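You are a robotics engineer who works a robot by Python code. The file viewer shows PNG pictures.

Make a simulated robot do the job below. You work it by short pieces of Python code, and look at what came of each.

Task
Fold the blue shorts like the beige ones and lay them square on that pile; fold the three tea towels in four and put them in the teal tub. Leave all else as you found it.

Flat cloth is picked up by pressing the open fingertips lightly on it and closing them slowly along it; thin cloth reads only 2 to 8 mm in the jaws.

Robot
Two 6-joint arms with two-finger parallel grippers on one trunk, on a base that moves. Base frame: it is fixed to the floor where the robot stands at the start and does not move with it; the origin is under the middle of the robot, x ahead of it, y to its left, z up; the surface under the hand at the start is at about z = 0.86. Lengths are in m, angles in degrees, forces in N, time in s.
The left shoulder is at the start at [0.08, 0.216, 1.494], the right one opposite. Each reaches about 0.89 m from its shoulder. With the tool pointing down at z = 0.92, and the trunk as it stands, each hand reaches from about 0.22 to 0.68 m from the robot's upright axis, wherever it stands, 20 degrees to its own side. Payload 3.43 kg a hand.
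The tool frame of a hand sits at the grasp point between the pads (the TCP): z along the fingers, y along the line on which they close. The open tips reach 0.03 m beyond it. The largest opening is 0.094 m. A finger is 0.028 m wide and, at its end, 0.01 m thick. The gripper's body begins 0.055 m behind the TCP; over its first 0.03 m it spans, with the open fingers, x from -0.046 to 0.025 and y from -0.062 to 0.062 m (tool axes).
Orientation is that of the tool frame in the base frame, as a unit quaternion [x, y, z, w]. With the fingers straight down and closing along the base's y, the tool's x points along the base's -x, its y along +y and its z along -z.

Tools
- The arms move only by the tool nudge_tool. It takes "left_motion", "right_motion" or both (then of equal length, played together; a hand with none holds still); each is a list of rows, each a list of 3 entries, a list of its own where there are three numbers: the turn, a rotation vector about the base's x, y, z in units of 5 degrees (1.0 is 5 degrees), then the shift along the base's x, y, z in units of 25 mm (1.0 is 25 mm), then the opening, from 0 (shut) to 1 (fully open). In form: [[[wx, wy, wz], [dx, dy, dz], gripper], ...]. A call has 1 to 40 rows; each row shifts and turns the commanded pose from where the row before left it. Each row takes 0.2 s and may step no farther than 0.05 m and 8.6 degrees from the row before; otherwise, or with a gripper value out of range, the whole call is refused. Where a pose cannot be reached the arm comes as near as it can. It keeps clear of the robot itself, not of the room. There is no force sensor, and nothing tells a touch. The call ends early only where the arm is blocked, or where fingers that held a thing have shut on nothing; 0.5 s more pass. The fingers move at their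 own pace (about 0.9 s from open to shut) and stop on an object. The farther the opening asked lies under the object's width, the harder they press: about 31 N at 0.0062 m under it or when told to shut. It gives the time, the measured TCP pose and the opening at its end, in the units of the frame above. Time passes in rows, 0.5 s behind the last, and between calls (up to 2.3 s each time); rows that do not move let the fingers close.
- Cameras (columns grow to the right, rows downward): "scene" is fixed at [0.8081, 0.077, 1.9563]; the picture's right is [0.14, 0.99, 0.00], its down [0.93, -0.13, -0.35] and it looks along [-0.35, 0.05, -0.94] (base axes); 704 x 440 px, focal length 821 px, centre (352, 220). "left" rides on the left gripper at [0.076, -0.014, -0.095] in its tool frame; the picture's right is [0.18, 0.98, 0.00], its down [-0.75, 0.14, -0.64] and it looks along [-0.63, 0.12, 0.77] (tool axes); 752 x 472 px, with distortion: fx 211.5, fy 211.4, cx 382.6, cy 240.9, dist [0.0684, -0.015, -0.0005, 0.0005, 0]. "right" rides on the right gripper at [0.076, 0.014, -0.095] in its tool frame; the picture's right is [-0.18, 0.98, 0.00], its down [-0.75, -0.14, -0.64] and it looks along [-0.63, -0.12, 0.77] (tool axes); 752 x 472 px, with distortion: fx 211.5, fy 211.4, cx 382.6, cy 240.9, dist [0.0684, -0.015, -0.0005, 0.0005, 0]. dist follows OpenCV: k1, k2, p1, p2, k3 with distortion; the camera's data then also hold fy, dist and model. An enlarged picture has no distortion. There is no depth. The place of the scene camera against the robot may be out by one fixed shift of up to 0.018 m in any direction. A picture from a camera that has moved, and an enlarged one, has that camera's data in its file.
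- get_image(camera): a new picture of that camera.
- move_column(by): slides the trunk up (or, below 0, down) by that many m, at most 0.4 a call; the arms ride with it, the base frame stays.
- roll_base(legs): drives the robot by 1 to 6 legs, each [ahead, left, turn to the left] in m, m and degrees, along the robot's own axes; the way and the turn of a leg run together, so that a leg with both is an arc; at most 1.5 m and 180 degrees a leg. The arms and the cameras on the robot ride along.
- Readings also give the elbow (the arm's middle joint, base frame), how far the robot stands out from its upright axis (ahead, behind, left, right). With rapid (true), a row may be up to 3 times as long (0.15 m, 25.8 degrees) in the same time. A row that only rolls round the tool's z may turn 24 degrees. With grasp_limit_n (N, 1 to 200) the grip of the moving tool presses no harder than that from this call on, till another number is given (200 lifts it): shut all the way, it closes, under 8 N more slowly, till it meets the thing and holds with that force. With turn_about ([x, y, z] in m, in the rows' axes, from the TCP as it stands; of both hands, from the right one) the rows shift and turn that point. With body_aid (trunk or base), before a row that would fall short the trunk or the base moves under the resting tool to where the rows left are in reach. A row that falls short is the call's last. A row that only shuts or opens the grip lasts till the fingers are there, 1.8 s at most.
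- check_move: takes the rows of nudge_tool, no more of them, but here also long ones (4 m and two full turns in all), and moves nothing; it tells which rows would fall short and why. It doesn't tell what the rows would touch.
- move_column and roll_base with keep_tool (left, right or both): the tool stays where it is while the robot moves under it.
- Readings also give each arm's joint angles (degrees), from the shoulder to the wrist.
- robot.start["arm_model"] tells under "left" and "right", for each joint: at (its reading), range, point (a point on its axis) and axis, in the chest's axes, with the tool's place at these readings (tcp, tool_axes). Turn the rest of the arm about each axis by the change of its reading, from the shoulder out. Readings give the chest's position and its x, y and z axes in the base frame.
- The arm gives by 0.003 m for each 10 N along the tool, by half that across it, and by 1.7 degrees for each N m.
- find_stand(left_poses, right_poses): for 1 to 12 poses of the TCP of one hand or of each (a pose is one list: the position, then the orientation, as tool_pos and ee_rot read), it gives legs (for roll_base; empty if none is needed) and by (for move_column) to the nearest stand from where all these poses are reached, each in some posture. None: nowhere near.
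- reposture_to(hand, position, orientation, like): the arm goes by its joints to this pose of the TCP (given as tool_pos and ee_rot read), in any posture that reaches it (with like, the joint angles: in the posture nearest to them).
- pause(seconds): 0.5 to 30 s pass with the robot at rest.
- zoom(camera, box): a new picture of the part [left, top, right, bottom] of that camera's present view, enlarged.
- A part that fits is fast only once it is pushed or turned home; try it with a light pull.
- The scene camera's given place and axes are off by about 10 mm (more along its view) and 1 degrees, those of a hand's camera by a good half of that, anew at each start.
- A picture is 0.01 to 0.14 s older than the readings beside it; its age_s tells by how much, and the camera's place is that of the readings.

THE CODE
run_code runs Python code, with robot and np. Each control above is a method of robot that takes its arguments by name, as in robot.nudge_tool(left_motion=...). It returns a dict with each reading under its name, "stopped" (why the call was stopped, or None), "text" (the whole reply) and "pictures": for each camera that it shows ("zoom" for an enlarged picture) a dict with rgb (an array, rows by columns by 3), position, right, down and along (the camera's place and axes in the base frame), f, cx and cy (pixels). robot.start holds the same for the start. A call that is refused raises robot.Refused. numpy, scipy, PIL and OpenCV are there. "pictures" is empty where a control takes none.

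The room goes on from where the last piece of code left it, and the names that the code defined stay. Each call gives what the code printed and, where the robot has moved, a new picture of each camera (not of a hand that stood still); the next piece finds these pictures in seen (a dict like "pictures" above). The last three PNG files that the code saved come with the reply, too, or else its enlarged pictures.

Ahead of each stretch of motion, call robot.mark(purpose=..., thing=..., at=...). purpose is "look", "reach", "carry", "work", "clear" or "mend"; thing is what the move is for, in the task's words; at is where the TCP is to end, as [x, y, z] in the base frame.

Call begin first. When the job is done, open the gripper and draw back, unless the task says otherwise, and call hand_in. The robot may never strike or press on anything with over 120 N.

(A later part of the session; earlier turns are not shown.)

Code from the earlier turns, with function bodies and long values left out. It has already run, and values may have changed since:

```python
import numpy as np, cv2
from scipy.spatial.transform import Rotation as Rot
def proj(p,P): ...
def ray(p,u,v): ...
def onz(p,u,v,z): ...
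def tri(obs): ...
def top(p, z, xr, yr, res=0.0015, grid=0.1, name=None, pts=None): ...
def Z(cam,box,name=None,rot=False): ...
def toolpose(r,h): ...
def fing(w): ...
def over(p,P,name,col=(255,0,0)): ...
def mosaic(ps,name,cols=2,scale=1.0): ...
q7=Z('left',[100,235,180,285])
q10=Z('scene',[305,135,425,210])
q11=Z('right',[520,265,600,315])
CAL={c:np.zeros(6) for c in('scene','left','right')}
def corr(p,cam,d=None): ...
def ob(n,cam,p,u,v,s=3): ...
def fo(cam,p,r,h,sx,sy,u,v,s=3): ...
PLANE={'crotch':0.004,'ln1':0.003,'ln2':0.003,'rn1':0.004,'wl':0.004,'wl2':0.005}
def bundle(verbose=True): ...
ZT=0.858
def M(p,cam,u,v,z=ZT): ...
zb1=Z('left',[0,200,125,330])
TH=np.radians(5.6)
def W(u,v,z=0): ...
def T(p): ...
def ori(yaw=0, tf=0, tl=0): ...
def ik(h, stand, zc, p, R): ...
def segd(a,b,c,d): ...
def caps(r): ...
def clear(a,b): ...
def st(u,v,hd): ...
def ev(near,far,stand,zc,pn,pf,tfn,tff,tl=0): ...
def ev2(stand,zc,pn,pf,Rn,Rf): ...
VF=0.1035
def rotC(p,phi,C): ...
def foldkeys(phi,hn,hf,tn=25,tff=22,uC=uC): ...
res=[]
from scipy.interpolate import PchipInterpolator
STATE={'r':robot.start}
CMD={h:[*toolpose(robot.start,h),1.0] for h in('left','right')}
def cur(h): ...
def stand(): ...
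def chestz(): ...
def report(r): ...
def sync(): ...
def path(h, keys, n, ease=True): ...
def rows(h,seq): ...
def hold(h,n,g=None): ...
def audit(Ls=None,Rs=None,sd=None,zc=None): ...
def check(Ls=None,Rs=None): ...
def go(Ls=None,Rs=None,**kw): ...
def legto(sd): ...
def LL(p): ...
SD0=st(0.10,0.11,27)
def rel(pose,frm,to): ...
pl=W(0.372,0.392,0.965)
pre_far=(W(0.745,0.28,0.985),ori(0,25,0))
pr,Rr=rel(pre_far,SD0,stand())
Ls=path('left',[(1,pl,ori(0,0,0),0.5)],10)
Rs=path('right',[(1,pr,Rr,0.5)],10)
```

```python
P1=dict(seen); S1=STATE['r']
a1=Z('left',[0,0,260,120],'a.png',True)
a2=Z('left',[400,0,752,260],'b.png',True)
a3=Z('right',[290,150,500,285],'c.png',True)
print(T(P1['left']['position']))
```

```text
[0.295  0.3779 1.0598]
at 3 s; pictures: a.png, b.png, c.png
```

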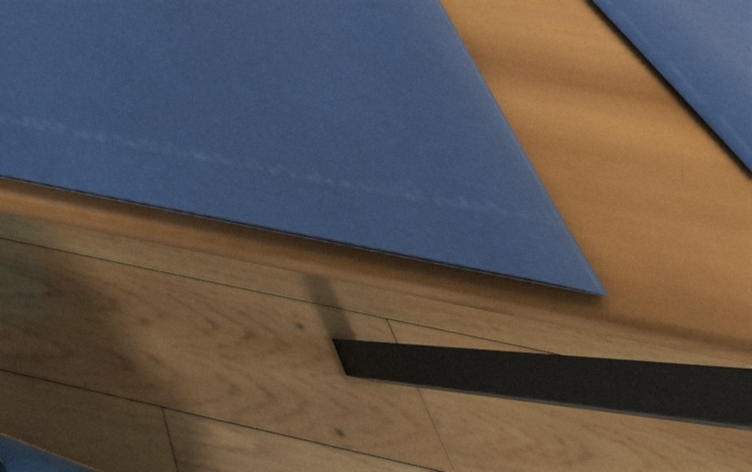

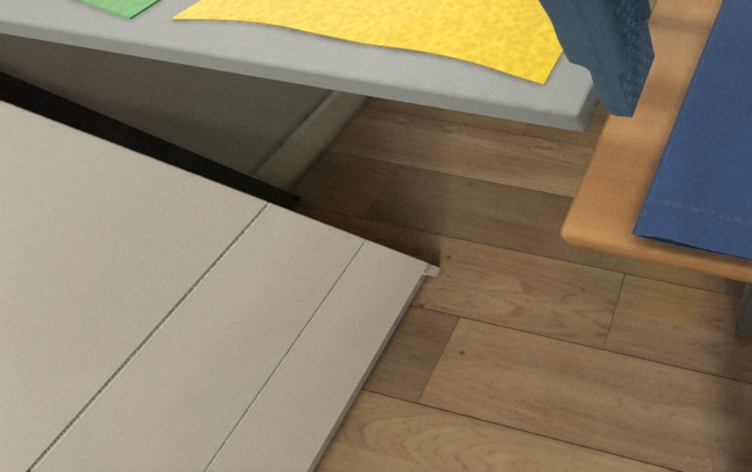

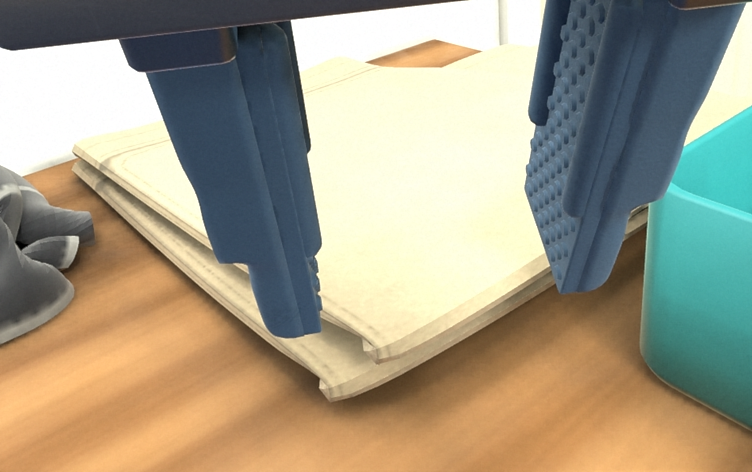

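```python
def MR(p,cam,u,v,z): return T(onz(corr(p,cam),752-u,472-v,z))
print('leg foot',MR(a1,'left',334,340,0),MR(a1,'left',347,376,0))
for z in (0.3,0.5,0.6): print('leg up',z,MR(a1,'left',751,370,z),MR(a1,'left',751,428,z))
print('cab corner',MR(a2,'left',438,266,0),MR(a2,'left',425,274,0))
print('cab lines',MR(a2,'left',310,471,0),MR(a2,'left',296,206,0),MR(a2,'left',0,100,0))
print('black foot',MR(a2,'left',298,200,0),'skirting',MR(a2,'left',367,98,0),MR(a2,'left',292,190,0))
print('left leg foot?',MR(a2,'left',742,336,0),MR(a2,'left',746,288,0))
a4=Z('left',[560,170,752,400],'a.png',True)
a5=Z('left',[250,0,450,130],'b.png',True)
a6=Z('scene',[584,0,704,170],'c.png')
```

```text
leg foot [ 0.3962 -0.483   0.    ] [ 0.3619 -0.4814  0.    ]
leg up 0.3 [ 0.4127 -0.6069  0.3   ] [ 0.3695 -0.571   0.3   ]
leg up 0.5 [ 0.3824 -0.348   0.5   ] [ 0.3507 -0.3216  0.5   ]
leg up 0.6 [ 0.3673 -0.2185  0.6   ] [ 0.3412 -0.1969  0.6   ]
cab corner [0.3685 1.0677 0.    ] [0.3485 1.087  0.    ]
cab lines [0.0337 1.0881 0.    ] [0.4272 1.5118 0.    ] [0.5389 2.6757 0.    ]
black foot [0.441  1.5196 0.    ] skirting [0.742  1.5735 0.    ] [0.4603 1.5571 0.    ]
left leg foot? [0.3629 0.3467 0.    ] [0.4507 0.3506 0.    ]
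at 3 s; pictures: a.png, b.png, c.png
```

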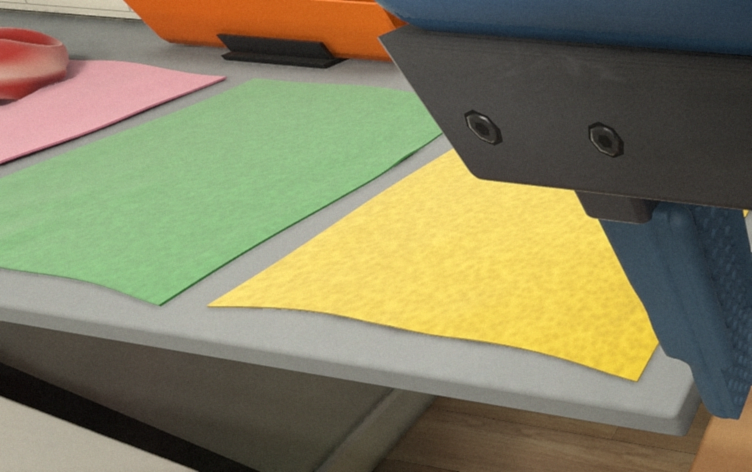

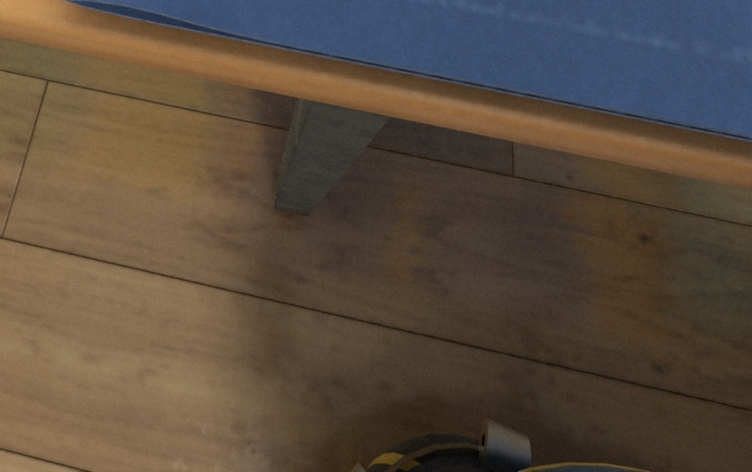

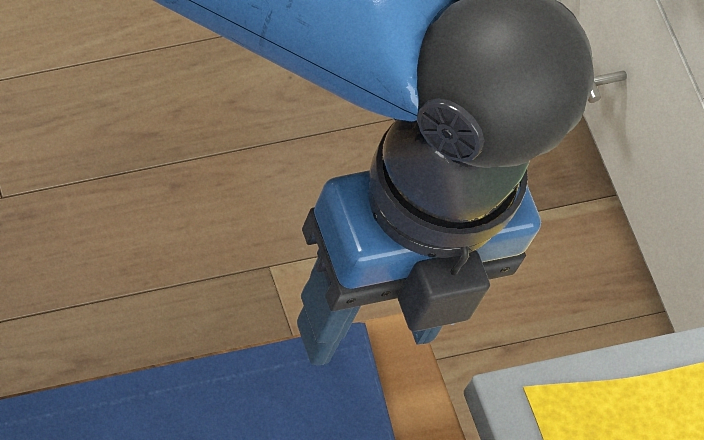

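```python
print('left leg foot',MR(a5,'left',276,209,0),MR(a5,'left',310,214,0))
b1=Z('left',[735,230,752,440],'a.png',True)
b2=Z('left',[700,310,752,400],'b.png',True)
b3=Z('left',[735,0,752,472],'c.png',True)
for z in (b1,b2,b3): print(z['f'],z['cx'],z['cy'])
```

```text
left leg foot [0.3608 0.3607 0.    ] [0.3629 0.3257 0.    ]
501.1 -176.7 23.3
1170.7 -1395.4 -355.9
218.6 346.8 240.6
at 3 s; pictures: a.png, b.png, c.png
```

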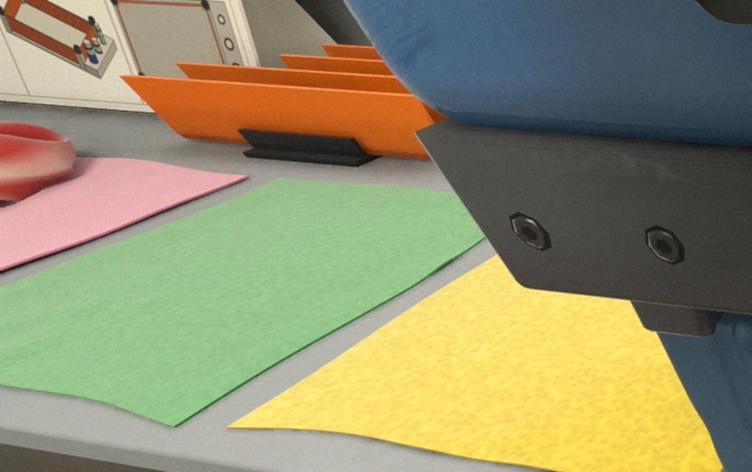

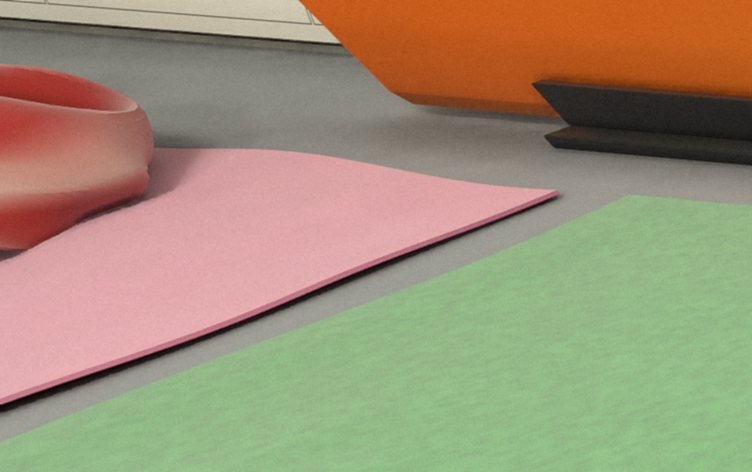

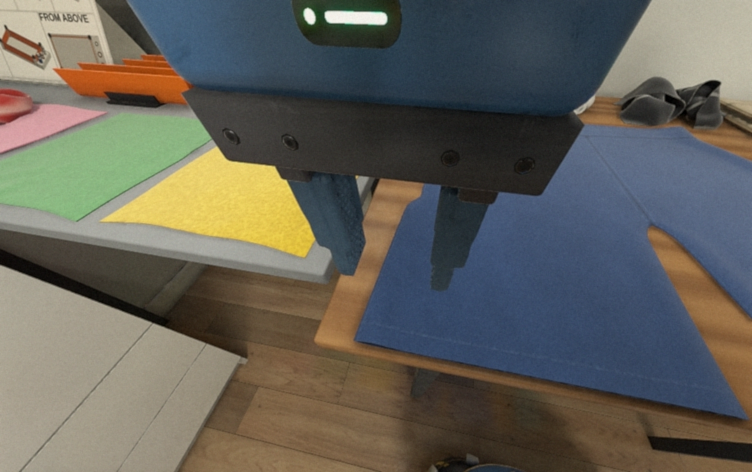

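```python
c1=Z('left',[400,108,480,158]); c2=Z('left',[0,25,80,75]); c3=Z('left',[93,220,173,270]); c4=Z('right',[515,120,595,170])
mosaic([c1,c2,c3,c4],'a.png')
c5=Z('scene',[520,90,640,165]); c6=Z('scene',[100,365,220,440]); c7=Z('left',[335,240,415,290]); c8=Z('left',[445,185,525,235])
mosaic([c5,c6,c7,c8],'b.png')
c9=Z('left',[670,230,750,280]); c10=Z('right',[370,155,450,205]); c11=Z('right',[440,205,520,255]); c12=Z('scene',[584,290,704,365])
mosaic([c9,c10,c11,c12],'c.png')
```

```text
at 3 s; pictures: a.png, b.png, c.png
```

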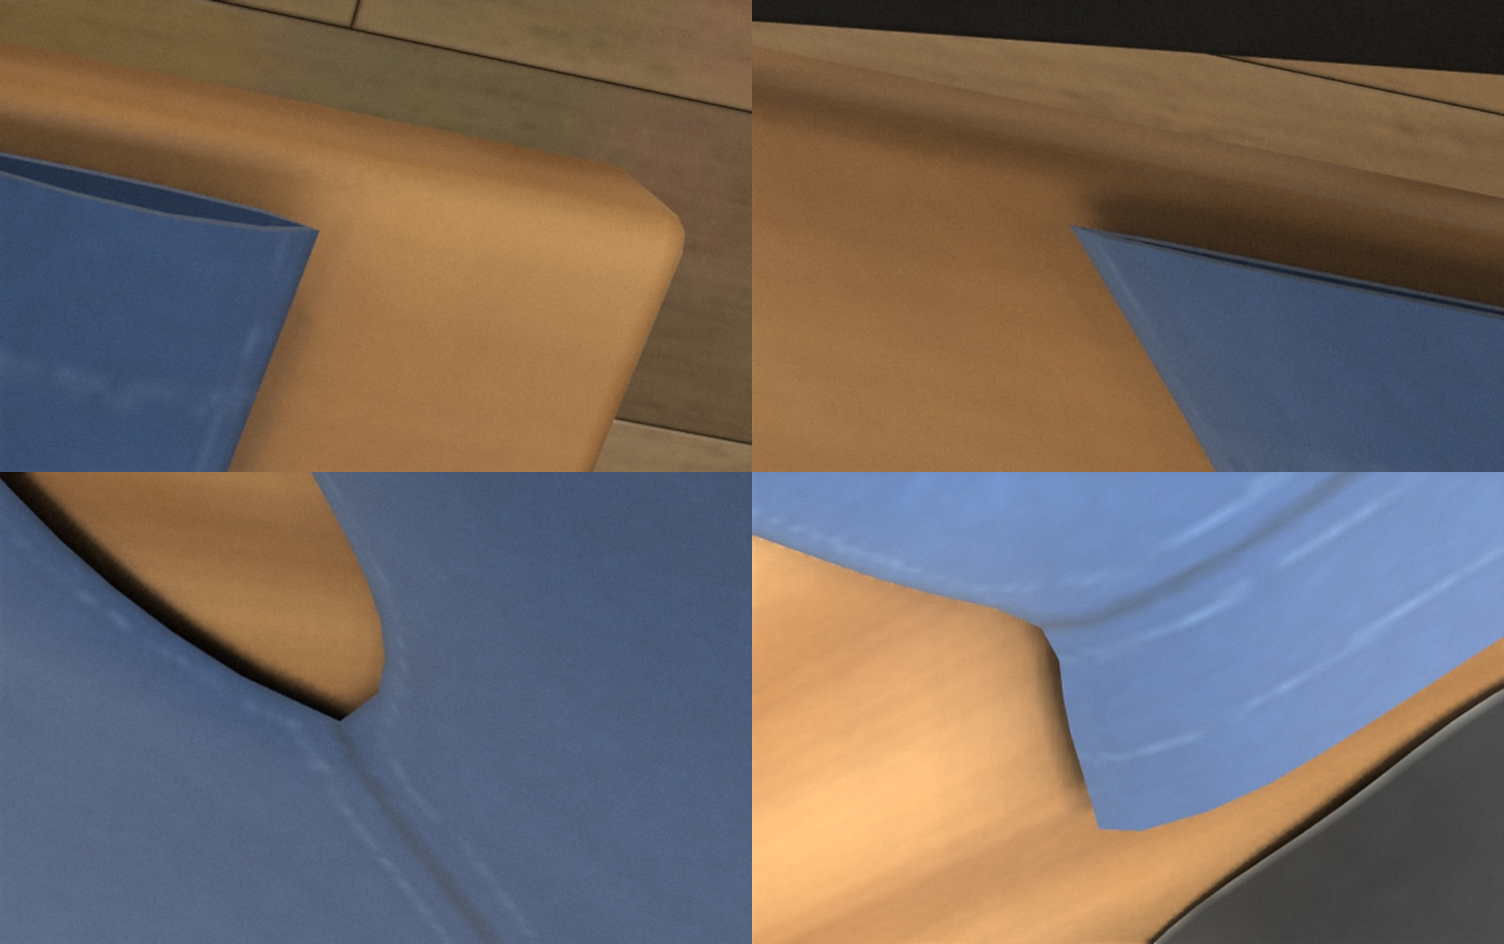

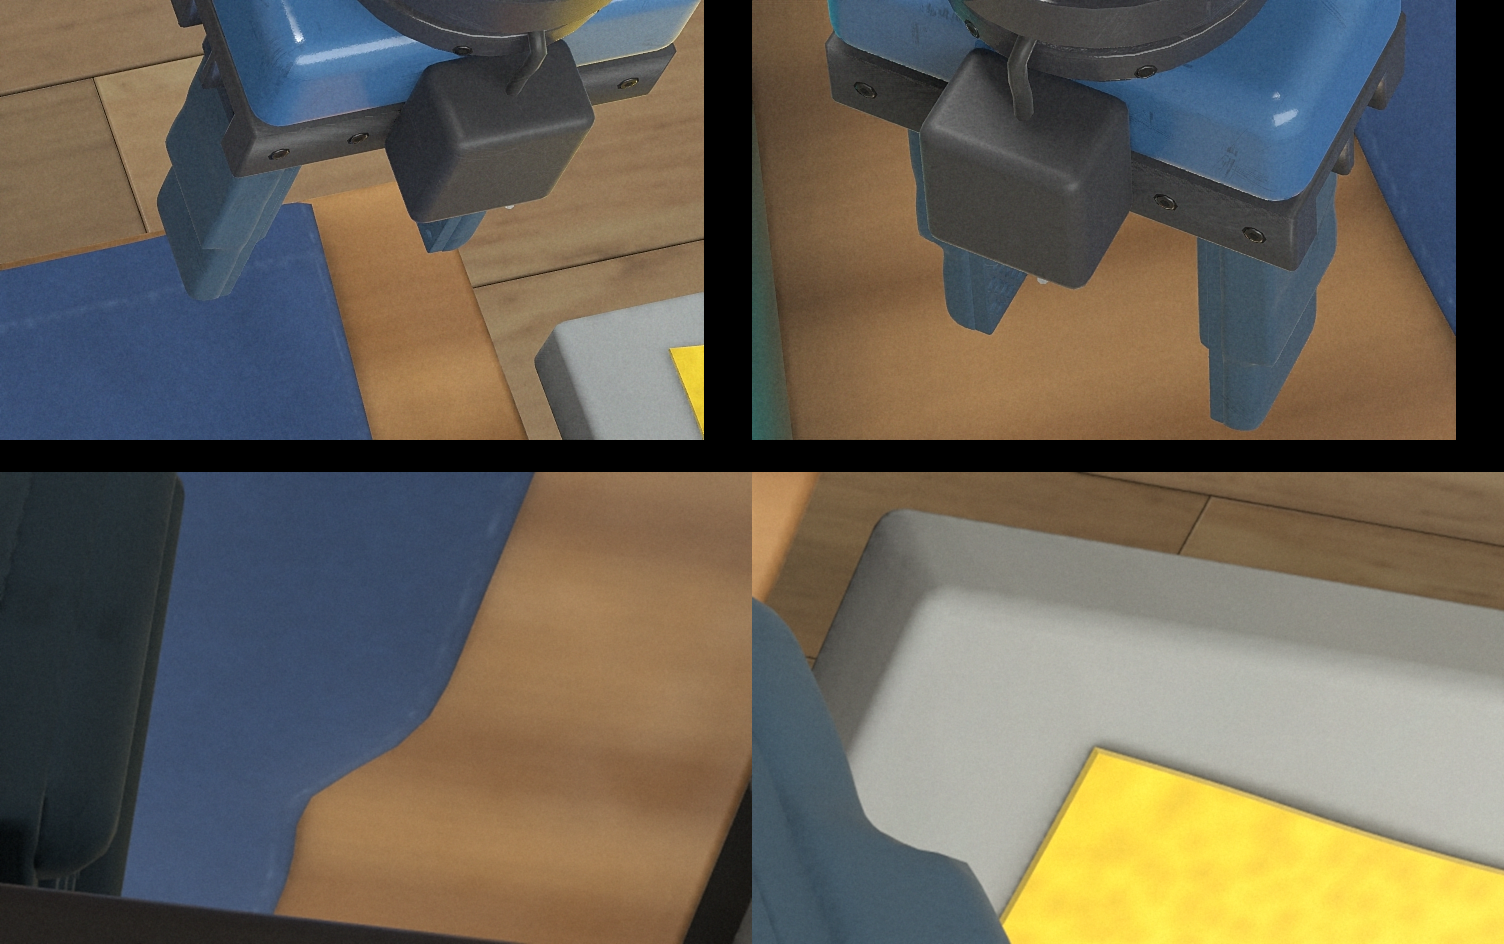

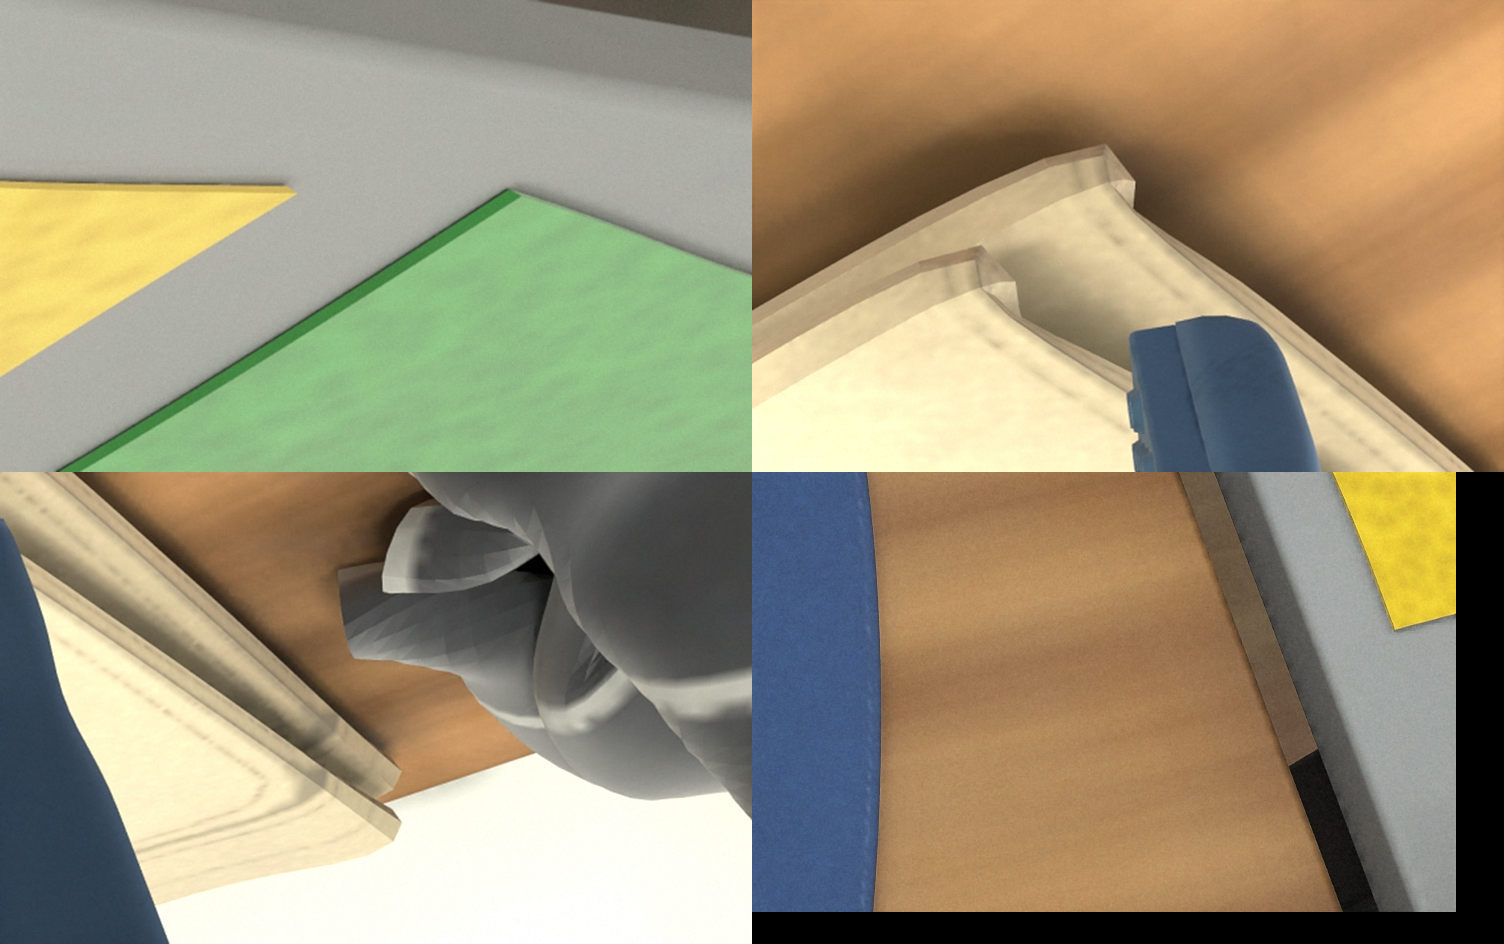

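```python
ob('hlo','left',c1,319,231);ob('hlo','scene',c5,311,204)
ob('hli','left',c2,320,226);ob('hli','scene',q10,477,176)
ob('crotch','left',c3,340,249)
ob('wr','right',c4,347,356);ob('wr','left',q7,362,372,5)
ob('wr2','right',c4,290,156,4);ob('wr2','left',q7,252,234,4)
ob('ln1','left',c7,312,326);ob('ln2','left',c7,398,275,5)
ob('y_nr','left',c8,346,279);ob('y_nr','scene',c5,670,348,2)
fo('scene',c5,S1,'left',-1,-1,222,296,4);fo('scene',c5,S1,'left',-1,1,428,251,3)
fo('scene',c6,S1,'right',-1,-1,240,334,3);fo('scene',c6,S1,'right',-1,1,460,417,3)
# pile corners (top pair far-left, lower pair near-left)
ob('p_fl','right',c11,401,351,6);ob('p_fl','left',zb1,752-243,472-44,5)
PLANE.update(hlo=0.003,hli=0.003,wr=0.004,wr2=0.005)
PT=bundle()
for n,p in PT.items(): print(n,T(p))
```

```text
scene [-10.3   4.7   2.9] [-0.11 -0.7  -0.97]
left [-5.7 -0.2  2.6] [-0.3  -0.35  0.45]
right [ 2.8  1.2 -9.5] [ 0.56  0.08 -0.55]
finger,zt [1.370e-02 7.000e-04 3.030e-02 8.613e-01] [0.0002 0.0002 0.0008 0.0016] cost 21.0 n 118
crotch [0.5138 0.1557 0.8582] [0.0006 0.0006 0.0011]
hli [0.3222 0.1706 0.8595] [0.0006 0.0007 0.0013]
hlo [0.2942 0.4529 0.8639] [0.0005 0.0006 0.0017]
ln1 [0.486  0.4422 0.8612] [0.0006 0.0005 0.0012]
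ln2 [0.4717 0.4516 0.8611] [0.0007 0.0006 0.0014]
p_fl [ 0.9624 -0.1229  0.8841] [0.005  0.0017 0.0024]
rn1 [ 0.5435 -0.1306  0.8594] [0.0008 0.0006 0.0019]
wl [0.7862 0.3794 0.8664] [0.0024 0.0012 0.0021]
wl2 [0.7473 0.3783 0.8603] [0.0021 0.0011 0.002 ]
wr [ 0.8254 -0.0129  0.862 ] [0.0018 0.0007 0.0015]
wr2 [ 0.7876 -0.0169  0.8595] [0.0016 0.0007 0.0015]
y_nr [0.3489 0.5279 0.8747] [0.0005 0.0007 0.0013]
[-0.1  0.4 -0.2 -0.1  0.4  0.7 -0.1 -0.7 -0.9  0.4 -0.1 -0.4 -0.3  0.3
 -0.2 -0.1  0.1  0.  -0.1  1.2 -0.1 -1.4  0.  -0.2  0.   0.2 -0.1 -0.1
  0.3  0.3 -0.   0.   0.1  0.   0.2 -0.8  0.   0.1  0.  -0.2  0.  -0.
 -0.   0.   1.  -0.1  0.4 -0.1  0.1  0.  -0.2  0.1  0.   0.1  0.1 -0.3
 -0.1  0.6 -0.2 -0.5  0.1 -0.1  0.1  0.3 -0.9 -0.1 -0.1  0.5  0.1 -0.2
  0.1 -0.7  0.4 -0.4  0.8  1.  -0.4 -0.   1.5 -0.9 -0.7  0.3  0.1  0.2
 -0.6 -0. ]
crotch [0.5265 0.1049 0.8582]
hli [0.3374 0.1384 0.8595]
hlo [0.337  0.4221 0.8639]
ln1 [0.5268 0.3927 0.8612]
ln2 [0.5135 0.4034 0.8611]
p_fl [ 0.9458 -0.2162  0.8841]
rn1 [ 0.5282 -0.183   0.8594]
wl [0.8195 0.3009 0.8664]
wl2 [0.7807 0.3036 0.8603]
wr [ 0.8202 -0.0934  0.862 ]
wr2 [ 0.7822 -0.0936  0.8595]
y_nr [0.3988 0.4914 0.8747]
at 3 s; pictures: none, as the robot has not moved
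```

```python
def arcleg(sd):
    dx,dy,dt=legto(sd); t=np.radians(dt)
    if abs(t)<1e-4: return [float(dx),float(dy),0.0]
    Vm=np.array([[np.sin(t),-(1-np.cos(t))],[1-np.cos(t),np.sin(t)]])/t
    a=np.linalg.solve(Vm,[dx,dy]); return [float(a[0]),float(a[1]),float(dt)]
def roll(sd=None,legs=None,**kw):
    legs=legs or [arcleg(sd)]; print('legs',np.round(legs,3).tolist())
    r=robot.roll_base(legs=legs,**kw); STATE['r']=r; sync(); report(r); return r
robot.mark(purpose='reach',thing='blue shorts',at=LL(pre_far[0]))
r=roll(SD0,keep_tool='left'); print(r['text'][:900])
```

```text
legs [[0.122, 0.089, 32.5]]
t 8.1 stopped: None | stand [0.1047 0.1084] 26.7 zc 1.4937
   left [0.3748 0.3916 0.9645] w 0.0471 err mm [0. 0. 0.] 0.0 q [-16.3, -8.4, 0.0, 112.2, 0.2, -103.9, -10.6]
   right [0.7472 0.2781 0.9849] w 0.0465 err mm [0. 0. 0.] 0.0 q [-13.2, 24.9, 0.0, 70.1, -16.1, -75.9, 41.2]
time: 8.1
left_tool_pos: [0.3348, 0.4263, 0.9645]
left_ee_rot: [-0.048, 0.999, -0.002, 0.0]
left_grip_width: 0.0471
left_joint angles: [-16.3, -8.4, 0.0, 112.2, 0.2, -103.9, -10.6]
left_elbow: [0.029, 0.339, 1.13]
right_tool_pos: [0.7165, 0.3497, 0.9849]
right_ee_rot: [-0.049, 0.975, 0.012, 0.215]
right_grip_width: 0.0465
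right_joint angles: [-13.2, 24.9, 0.0, 70.1, -16.1, -75.9, 41.2]
right_elbow: [0.406, 0.112, 1.181]
trunk travel left (down, up): [-0.825, 0.015]
robot x, y, heading: [0.0936, 0.1181, 32.3]
stands out: [0.69, 0.4, 0.35, 0.34]
chest position: [0.0939, 0.1186, 1.4937]
chest axes: [[0.844, 0.5363, -0.0007], [-0.5363, 0.844, 0.0002], [0.0007, 0.0002, 1.0]]
at 8 s; pictures: scene, right, left
```

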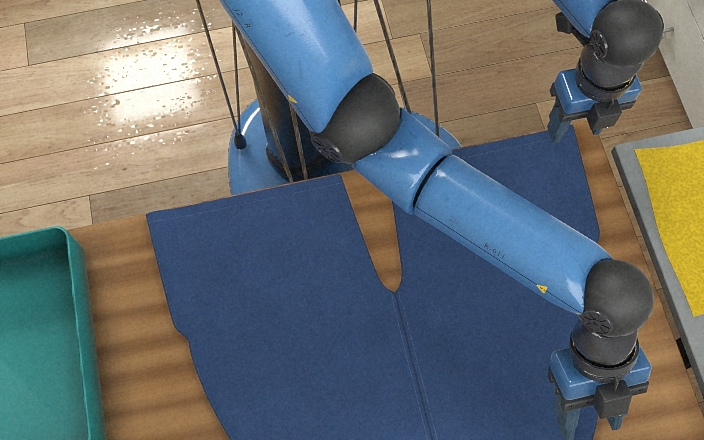

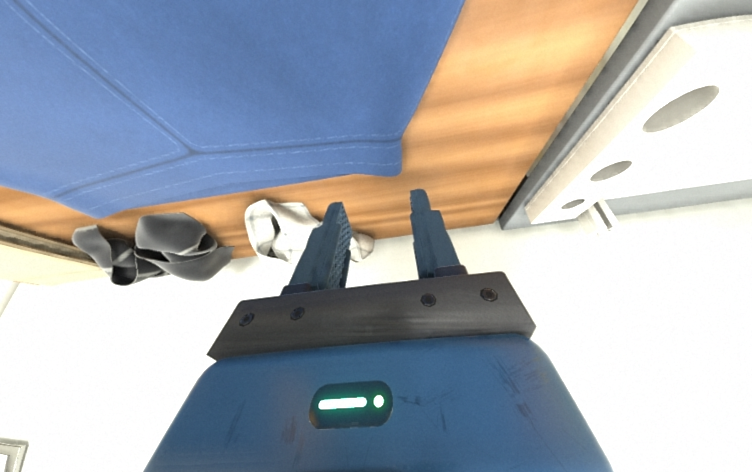

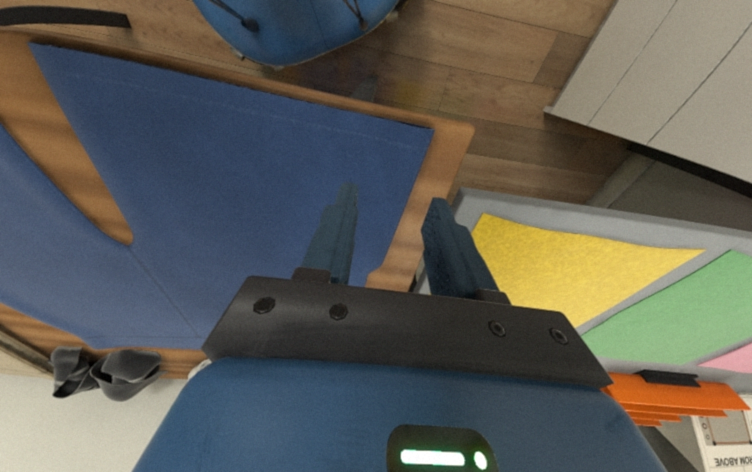

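```python
P2=dict(seen); S2=STATE['r']
d1=Z('right',[355,130,435,180]); d2=Z('right',[155,128,235,178]); d3=Z('left',[400,105,480,155]); d4=Z('scene',[525,365,645,440])
mosaic([d1,d2,d3,d4],'a.png')
d5=Z('left',[170,0,430,90],'b.png',True)
top(corr(P2['right'],'right'),0.862,(0.6,1.0),(-0.05,0.6),0.0006,grid=0.05,name='c.png')
```

```text
at 8 s; pictures: a.png, b.png, c.png
```

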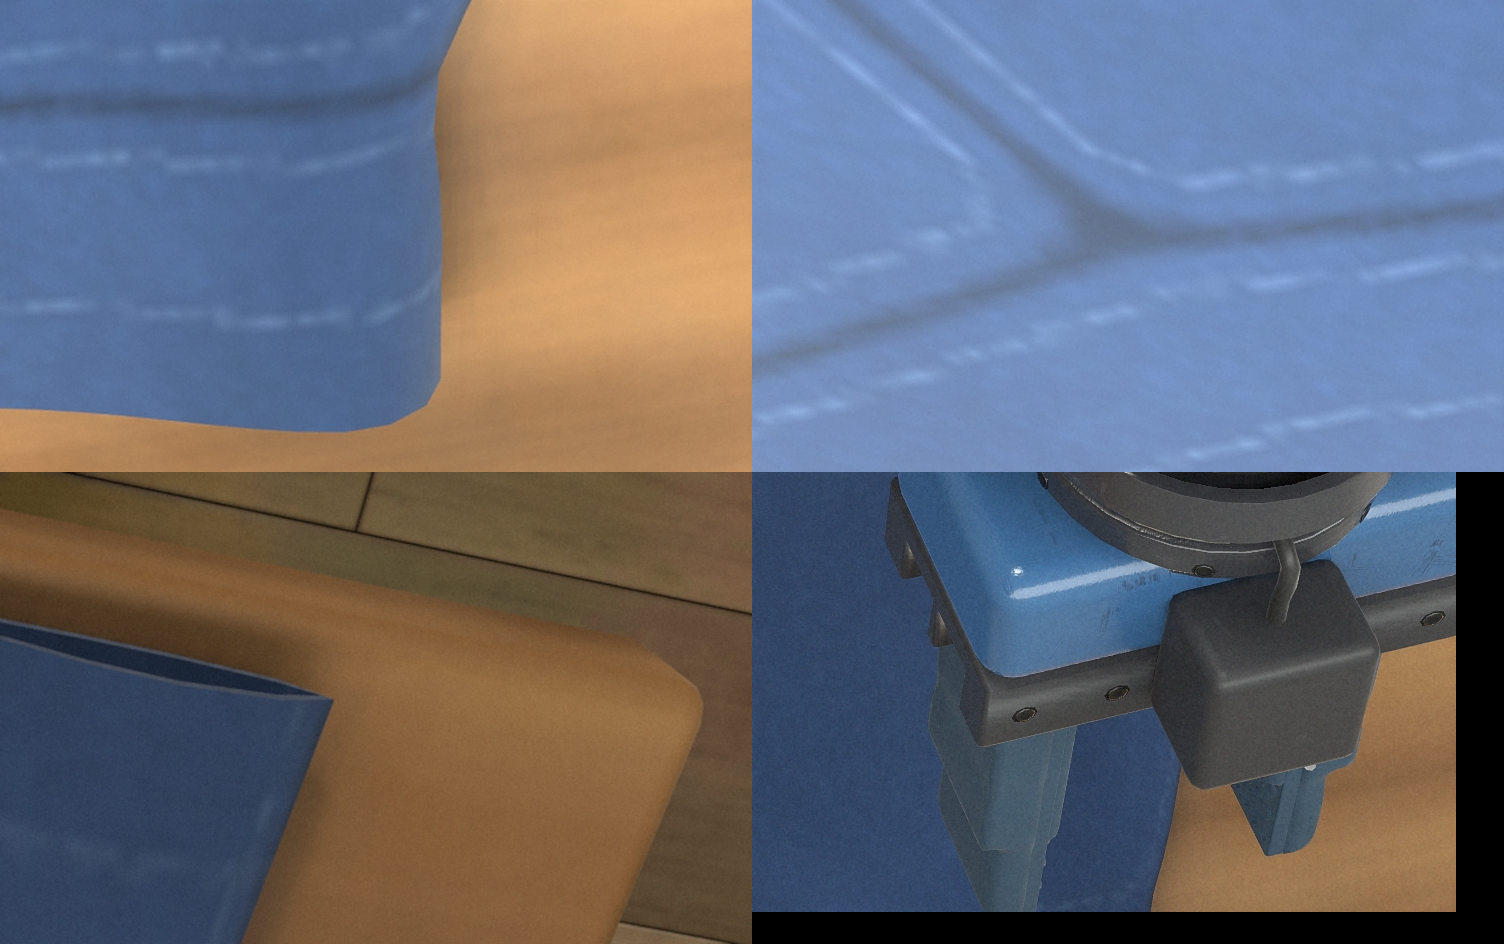

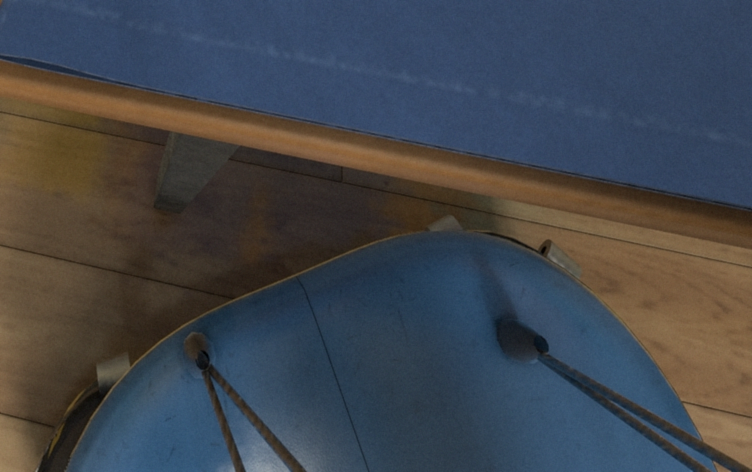

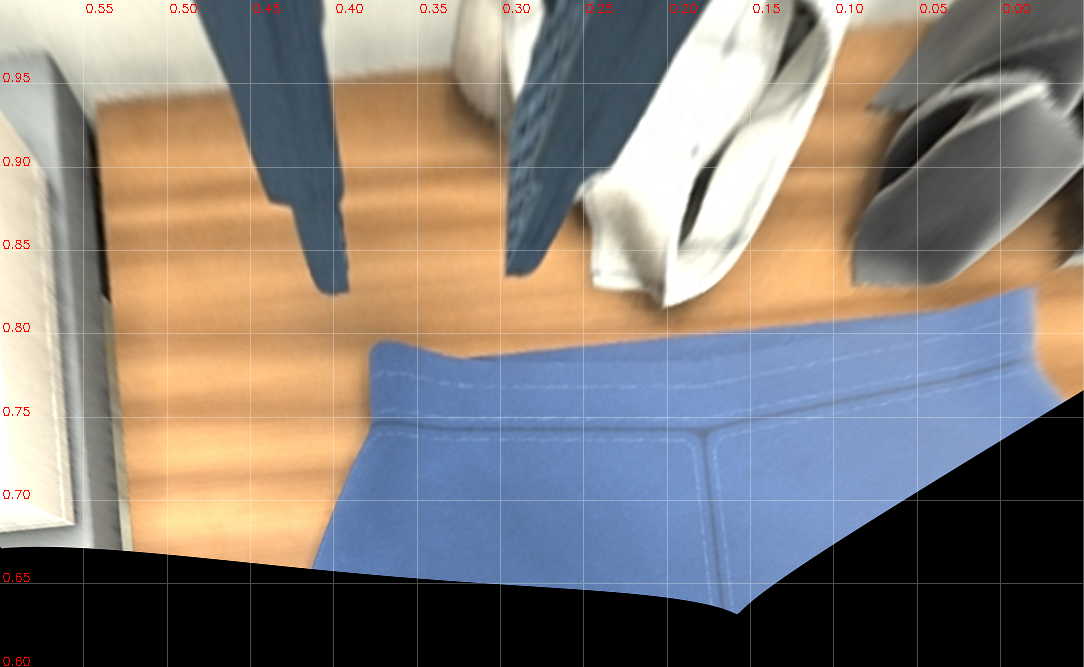

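```python
ob('wl2','right',d1,438,70,4); ob('hlo','left',d3,333,228)
ob('sxb','right',d2,1105-752,232,6); ob('sxb','right',q11,372,235,5)
fo('scene',d4,S2,'right',-1,1,1267-752,855-472,3)
PT=bundle(False)
for n,p in PT.items(): print(n,T(p))
print({c:(np.round(CAL[c][:3]*1000,1),np.round(np.degrees(CAL[c][3:]),2)) for c in CAL})
def inrobot(p):
    x,y,hd=stand(); return np.round(Rot.from_euler('z',-hd).apply(np.array(p)-[x,y,0]),3)
for z in (0.12,0.2):
  print(z,[inrobot(onz(corr(d5,'left'),752-u,472-v,z))[:2].tolist() for u,v in[(35,440),(100,362),(185,325),(298,277),(445,217),(500,235),(550,240),(582,272),(650,350),(700,440)]])
print('edge L',[T(onz(corr(P2['left'],'left'),u,v,0.861))[:2].tolist() for u,v in[(433,128),(418,170),(400,215)]])
```

```text
crotch [0.5264 0.1047 0.8586]
hli [0.3372 0.1383 0.8599]
hlo [0.3368 0.4219 0.8643]
ln1 [0.5267 0.3925 0.8614]
ln2 [0.5134 0.4033 0.8612]
p_fl [ 0.9455 -0.216   0.8851]
rn1 [ 0.5282 -0.1828  0.8605]
sxb [0.7553 0.1043 0.8613]
wl [0.8185 0.3008 0.8678]
wl2 [0.7792 0.3038 0.8611]
wr [ 0.8198 -0.0935  0.8625]
wr2 [ 0.7819 -0.0938  0.8599]
y_nr [0.3987 0.4913 0.8748]
{'scene': (array([-11.4,   8.5,   3.5]), array([ 0.09, -0.65, -0.95])), 'left': (array([-5.6, -0.1,  2.4]), array([-0.3 , -0.39,  0.42])), 'right': (array([ 2.6,  0.5, -9.7]), array([ 0.31,  0.13, -0.58]))}
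0.12 [[0.197, 0.28], [0.231, 0.206], [0.233, 0.112], [0.233, -0.019], [0.232, -0.205], [0.2, -0.255], [0.18, -0.307], [0.147, -0.322], [0.075, -0.346], [0.009, -0.344]]
0.2 [[0.205, 0.269], [0.237, 0.201], [0.238, 0.115], [0.238, -0.005], [0.238, -0.174], [0.208, -0.221], [0.19, -0.268], [0.159, -0.282], [0.094, -0.304], [0.034, -0.302]]
edge L [[0.3365, 0.4204], [0.3721, 0.4182], [0.4237, 0.413]]
at 8 s; pictures: none, as the robot has not moved
```

```python
for z in (0.1,0.2):
    print(z,[np.round(onz(corr(P1['scene'],'scene'),u,v,z)[:2],3).tolist() for u,v in[(408,158),(390,125),(360,90),(165,182),(175,150),(200,100)]])
s0=stand()
for phi in (13,14,15,16,17):
    C,K=foldkeys(phi,0.14,0.09,tff=25)
    p1=rotC([s0[0],s0[1],0],phi,C); s1=(p1[0],p1[1],s0[2]+np.radians(phi)); e=T(p1)
    out=[]
    for Rn,Rf in((ori(0,10,10),ori(0,22,20)),(ori(0,0,0),ori(0,20,30)),(ori(0,-10,0),ori(0,15,35))):
        a=ik('left',s1,1.4937,K[3][0],Rn); b=ik('right',s1,1.4937,K[3][2],Rf); out.append((round(clear(a,b),3),round(a['m']),round(b['m'])))
    print(phi,e[:2],'leg dist',round(np.hypot(0.362-e[0],-0.482-e[1]),3),[[float(x) for x in o] for o in out])
    if phi in(13,15):
        l=rel((K[3][0],ori(0,0,0)),s1,s0); r_=rel((K[3][2],ori(0,20,30)),s1,s0)
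        check(path('left',[(1,l[0],l[1],0.5)],16),path('right',[(1,r_[0],r_[1],0.5)],16))
```

```text
0.1 [[-0.032, 0.3], [-0.129, 0.268], [-0.238, 0.206], [-0.042, -0.302], [-0.127, -0.273], [-0.26, -0.203]]
0.2 [[0.013, 0.287], [-0.078, 0.257], [-0.181, 0.198], [0.004, -0.282], [-0.076, -0.255], [-0.202, -0.189]]
13 [ 0.1347 -0.1647] leg dist 0.39 [[-0.015, 25.0, 52.0], [-0.012, 25.0, 50.0], [-0.014, 18.0, 47.0]]
left hand would fall short: row 11, 12, 13, 14, 15, 16 (row 11: the arm would meet the robot's body; short by 0.018 m and 1.0 degrees; no clear posture reaches the last pose from here; it does with the base -0.141 m ahead and -0.141 to the left; with body_aid the robot looks for a place from which the rows are in reach)
14 [ 0.1395 -0.1853] leg dist 0.371 [[-0.004, 26.0, 52.0], [0.002, 24.0, 50.0], [-0.002, 17.0, 47.0]]
15 [ 0.1448 -0.2058] leg dist 0.351 [[0.008, 27.0, 51.0], [0.016, 24.0, 50.0], [0.011, 17.0, 47.0]]
left hand would fall short: row 12, 13, 14, 15, 16 (row 12: the arm would meet the robot's body; short by 0.017 m and 1.0 degrees; no clear posture reaches the last pose from here; it does with the base -0.071 m ahead and -0.071 to the left; it does with the tool turned by [-30.0, 5.0, 0.0] degrees about the base axes; with body_aid the robot looks for a place from which the rows are in reach)
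16 [ 0.1503 -0.2263] leg dist 0.332 [[0.02, 27.0, 51.0], [0.03, 24.0, 50.0], [0.024, 16.0, 47.0]]
17 [ 0.1563 -0.2466] leg dist 0.313 [[0.033, 28.0, 50.0], [0.044, 24.0, 50.0], [0.037, 16.0, 47.0]]
at 8 s; pictures: scene
```

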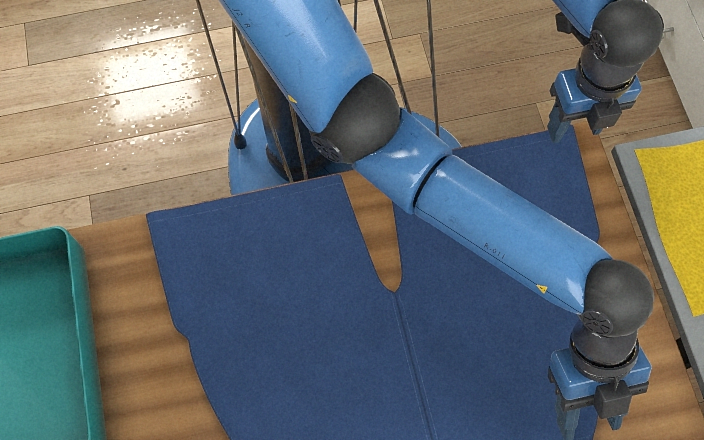

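```python
def probe(sd,Lpose,Rpose,zc=None,n=16):
    s0=stand(); dz=np.array([0,0,0 if zc is None else chestz()-zc])
    l=rel((Lpose[0]+dz,Lpose[1]),sd,s0); r_=rel((Rpose[0]+dz,Rpose[1]),sd,s0)
    Rs=path('right',[(0.4,r_[0],r_[1],0.5),(1,r_[0],r_[1],0.5)],n,False); Ls=path('left',[(0.4,*CMD['left']),(1,l[0],l[1],0.5)],n,False)
    t=robot.check_move(left_motion=rows('left',Ls),right_motion=rows('right',Rs))['text']
    a=ik('left',sd,zc or chestz(),*Lpose); b=ik('right',sd,zc or chestz(),*Rpose)
    return round(clear(a,b),3),round(a['m']),round(b['m']),t[:130]
Lend=(W(0.375,-0.17,0.895),ori(0,0,0)); Rend=(W(0.775,-0.054,0.895),ori(0,20,30)); Raway=(W(0.6,-0.6,0.95),ori(0,20,0))
for s in [(0.145,-0.206,41.7),(0.11,-0.22,41.7),(0.08,-0.22,41.7),(0.135,-0.267,36),(0.11,-0.27,36),(0.08,-0.27,36),(0.105,-0.3,27),(0.08,-0.3,40),(0.05,-0.3,40)]:
    print(s,probe(st(*s),Lend,Rend)); print('      away',probe(st(*s),Lend,Raway))
```

```text
(0.145, -0.206, 41.7) (np.float64(0.016), 24, 50, "left hand would fall short: row 15, 16 (row 15: the arm would meet the robot's body; short by 0.03 m and 1.0 degrees; no clear pos")
      away (np.float64(0.054), 24, 8, "left hand would fall short: row 15, 16 (row 15: the arm would meet the robot's body; short by 0.03 m and 1.0 degrees; no clear pos")
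(0.11, -0.22, 41.7) (np.float64(0.019), 25, 41, "left hand would fall short: row 15, 16 (row 15: the arm would meet the robot's body; short by 0.006 m and 0.0 degrees; no clear po")
      away (np.float64(0.078), 25, 14, "left hand would fall short: row 15, 16 (row 15: the arm would meet the robot's body; short by 0.006 m and 0.0 degrees; no clear po")
(0.08, -0.22, 41.7) (np.float64(0.018), 26, 34, "left hand would fall short: row 15, 16 (row 15: the arm would meet the robot's body; short by 0.022 m and 1.0 degrees; no clear po")
      away (np.float64(0.095), 26, 18, "left hand would fall short: row 15, 16 (row 15: the arm would meet the robot's body; short by 0.022 m and 1.0 degrees; no clear po")
(0.135, -0.267, 36) (np.float64(0.064), 24, 36, 'every row is in reach')
      away (np.float64(0.107), 24, 26, "right hand would fall short: row 3, 4, 5, 6, 7, 8, 9, 10, 11, 12, 13, 14, 15, 16 (row 3: the arm would meet the robot's body; shor")
(0.11, -0.27, 36) (np.float64(0.062), 24, 28, 'every row is in reach')
      away (np.float64(0.126), 24, 29, "right hand would fall short: row 4, 5, 6, 7, 8, 9, 10, 11, 12, 13, 14, 15, 16 (row 4: the arm would meet the robot's body; short b")
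(0.08, -0.27, 36) (np.float64(0.065), 25, 18, 'every row is in reach')
      away (np.float64(0.144), 25, 32, 'every row is in reach')
(0.105, -0.3, 27) (np.float64(0.118), 24, -5, 'every row is in reach')
      away (np.float64(0.19), 24, 34, 'every row is in reach')
(0.08, -0.3, 40) (np.float64(0.074), 25, 17, 'every row is in reach')
      away (np.float64(0.147), 25, 30, "right hand would fall short: row 4, 5, 6, 7, 8, 9, 10, 11, 12, 13, 14, 15, 16 (row 4: the arm would meet the robot's body; short b")
(0.05, -0.3, 40) (np.float64(0.094), 26, -1, 'every row is in reach')
      away (np.float64(0.163), 26, 33, 'every row is in reach')
at 8 s; pictures: scene
```

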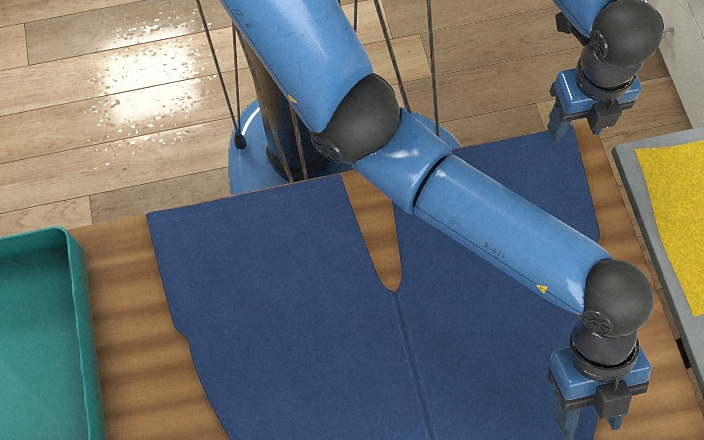

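```python
UN,UFar=0.378,0.775
def ride(phi,dv,du,hn,hf,tn=22,tff=25):
    s0=stand(); e0=T([s0[0],s0[1],0]); s1=st(e0[0]+du,e0[1]+dv,np.degrees(s0[2]-TH)+phi)
    out=[]
    for u,h,tf in((UN,hn,tn),(UFar,hf,tff)):
        p=W(u,VF,ZT+0.03+h)
        for i in range(20):
            q,_=rel((p,ori()),s0,s1); p=p-((p+q)/2-W(u,VF,ZT+0.03+h))
        R=ori(-phi/2,tf,0); out.append(((p,R),rel((p,R),s0,s1)))
    return s1,out
for phi,dv,du in((10,-0.35,0.015),(9,-0.35,0.012),(8,-0.355,0.01)):
    s1,o=ride(phi,dv,du,0.14,0.08); e=T([s1[0],s1[1],0])
    print(phi,e,'leg',round(np.hypot(0.362-e[0],-0.482-e[1]),3),[T(o[i][j][0]).tolist() for i in(0,1) for j in(0,1)])
    print('  pre',probe(stand(),o[0][0],o[1][0]))
    for Rn in(ori(0,0,0),ori(0,10,10),ori(10,0,0)): print('  end',probe(s1,(W(UN,-0.17,0.895),Rn),Rend))
```

```text
10 [ 0.1197 -0.2416  0.    ] leg 0.341 [[0.3854, 0.2552, 1.028], [0.3706, -0.0482, 1.028], [0.7824, 0.2205, 0.968], [0.7676, -0.0135, 0.968]]
  pre (np.float64(0.098), 19, 43, 'every row is in reach')
  end (np.float64(0.043), 24, 37, "left hand would fall short: row 16 (row 16: the arm would meet the robot's body; short by 0.012 m and 0.0 degrees; no clear postur")
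  end (np.float64(0.038), 28, 37, "left hand would fall short: row 15, 16 (row 15: the arm would meet the robot's body; short by 0.014 m and 1.0 degrees; no clear po")
  end (np.float64(0.043), 24, 37, "left hand would fall short: row 16 (row 16: the arm would meet the robot's body; short by 0.012 m and 0.0 degrees; no clear postur")
9 [ 0.1167 -0.2416  0.    ] leg 0.343 [[0.3854, 0.2575, 1.028], [0.3706, -0.0505, 1.028], [0.7824, 0.2262, 0.968], [0.7676, -0.0192, 0.968]]
  pre (np.float64(0.098), 19, 42, 'every row is in reach')
  end (np.float64(0.044), 24, 35, "left hand would fall short: row 16 (row 16: the arm would meet the robot's body; short by 0.007 m and 0.0 degrees; no clear postur")
  end (np.float64(0.04), 28, 35, "left hand would fall short: row 15, 16 (row 15: the arm would meet the robot's body; short by 0.01 m and 1.0 degrees; no clear pos")
  end (np.float64(0.044), 24, 35, "left hand would fall short: row 16 (row 16: the arm would meet the robot's body; short by 0.007 m and 0.0 degrees; no clear postur")
8 [ 0.1147 -0.2466  0.    ] leg 0.341 [[0.3851, 0.2622, 1.028], [0.3709, -0.0552, 1.028], [0.7821, 0.2345, 0.968], [0.7679, -0.0275, 0.968]]
  pre (np.float64(0.1), 19, 41, 'every row is in reach')
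  end (np.float64(0.049), 24, 32, 'every row is in reach')
  end (np.float64(0.045), 28, 32, "left hand would fall short: row 16 (row 16: the arm would meet the robot's body; short by 0.042 m and 3.0 degrees; no clear postur")
  end (np.float64(0.049), 24, 32, 'every row is in reach')
at 8 s; pictures: scene
```

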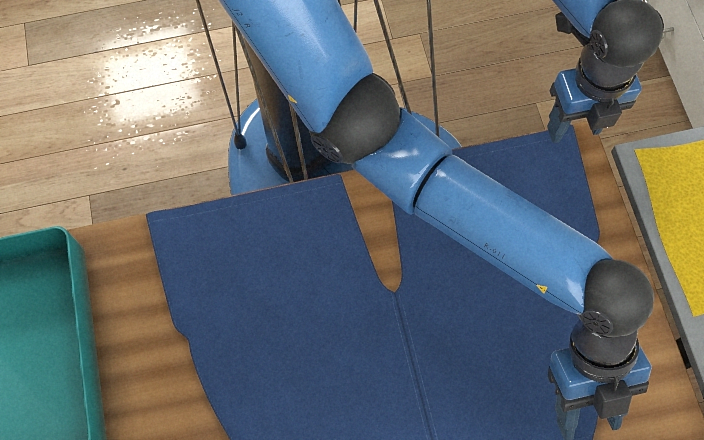

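```python
UN,UFar=0.378,0.767
def tipdrop(R,w=0.047):
    return max(-R.apply([sx*0.014,sy*(w/2+dy),0.03])[2] for sx in(1,-1) for sy in(1,-1) for dy in(0,0.005))
Rn,Rf=ori(0,0,0),ori(0,25,0)
ZP=0.8585
gn=W(UN,0.3895,ZP+tipdrop(Rn)); gf=W(UFar,0.281,ZP+tipdrop(Rf))
Ls=path('left',[(0.6,gn+[0,0,0.02],Rn,0.5),(1,gn,Rn,0.5)],9); Rs=path('right',[(0.6,gf+[0,0,0.02],Rf,0.5),(1,gf,Rf,0.5)],9)
audit(Ls,Rs)
robot.mark(purpose='reach',thing='blue shorts',at=LL(gn))
r=go(Ls,Rs)
```

```text
margin L,R [12.8 11.2] at [0 8] clear 0.173 at 0 elbow z 1.13
   left max step 12.3 mm 0.1 deg
   right max step 17.2 mm 0.1 deg
t 10.1 stopped: None | stand [0.1046 0.1084] 26.7 zc 1.494
   left [0.3773 0.3894 0.8922] w 0.0468 err mm [-0.7 -0.1  3.7] 0.4 q [-16.6, -7.9, 0.0, 98.6, 0.3, -90.6, -10.3]
   right [0.7663 0.2809 0.8954] w 0.0465 err mm [-0.7 -0.2  3.8] 0.2 q [-12.1, 34.2, 0.0, 37.5, -19.4, -53.3, 47.9]
at 10 s; pictures: scene, right, left
```

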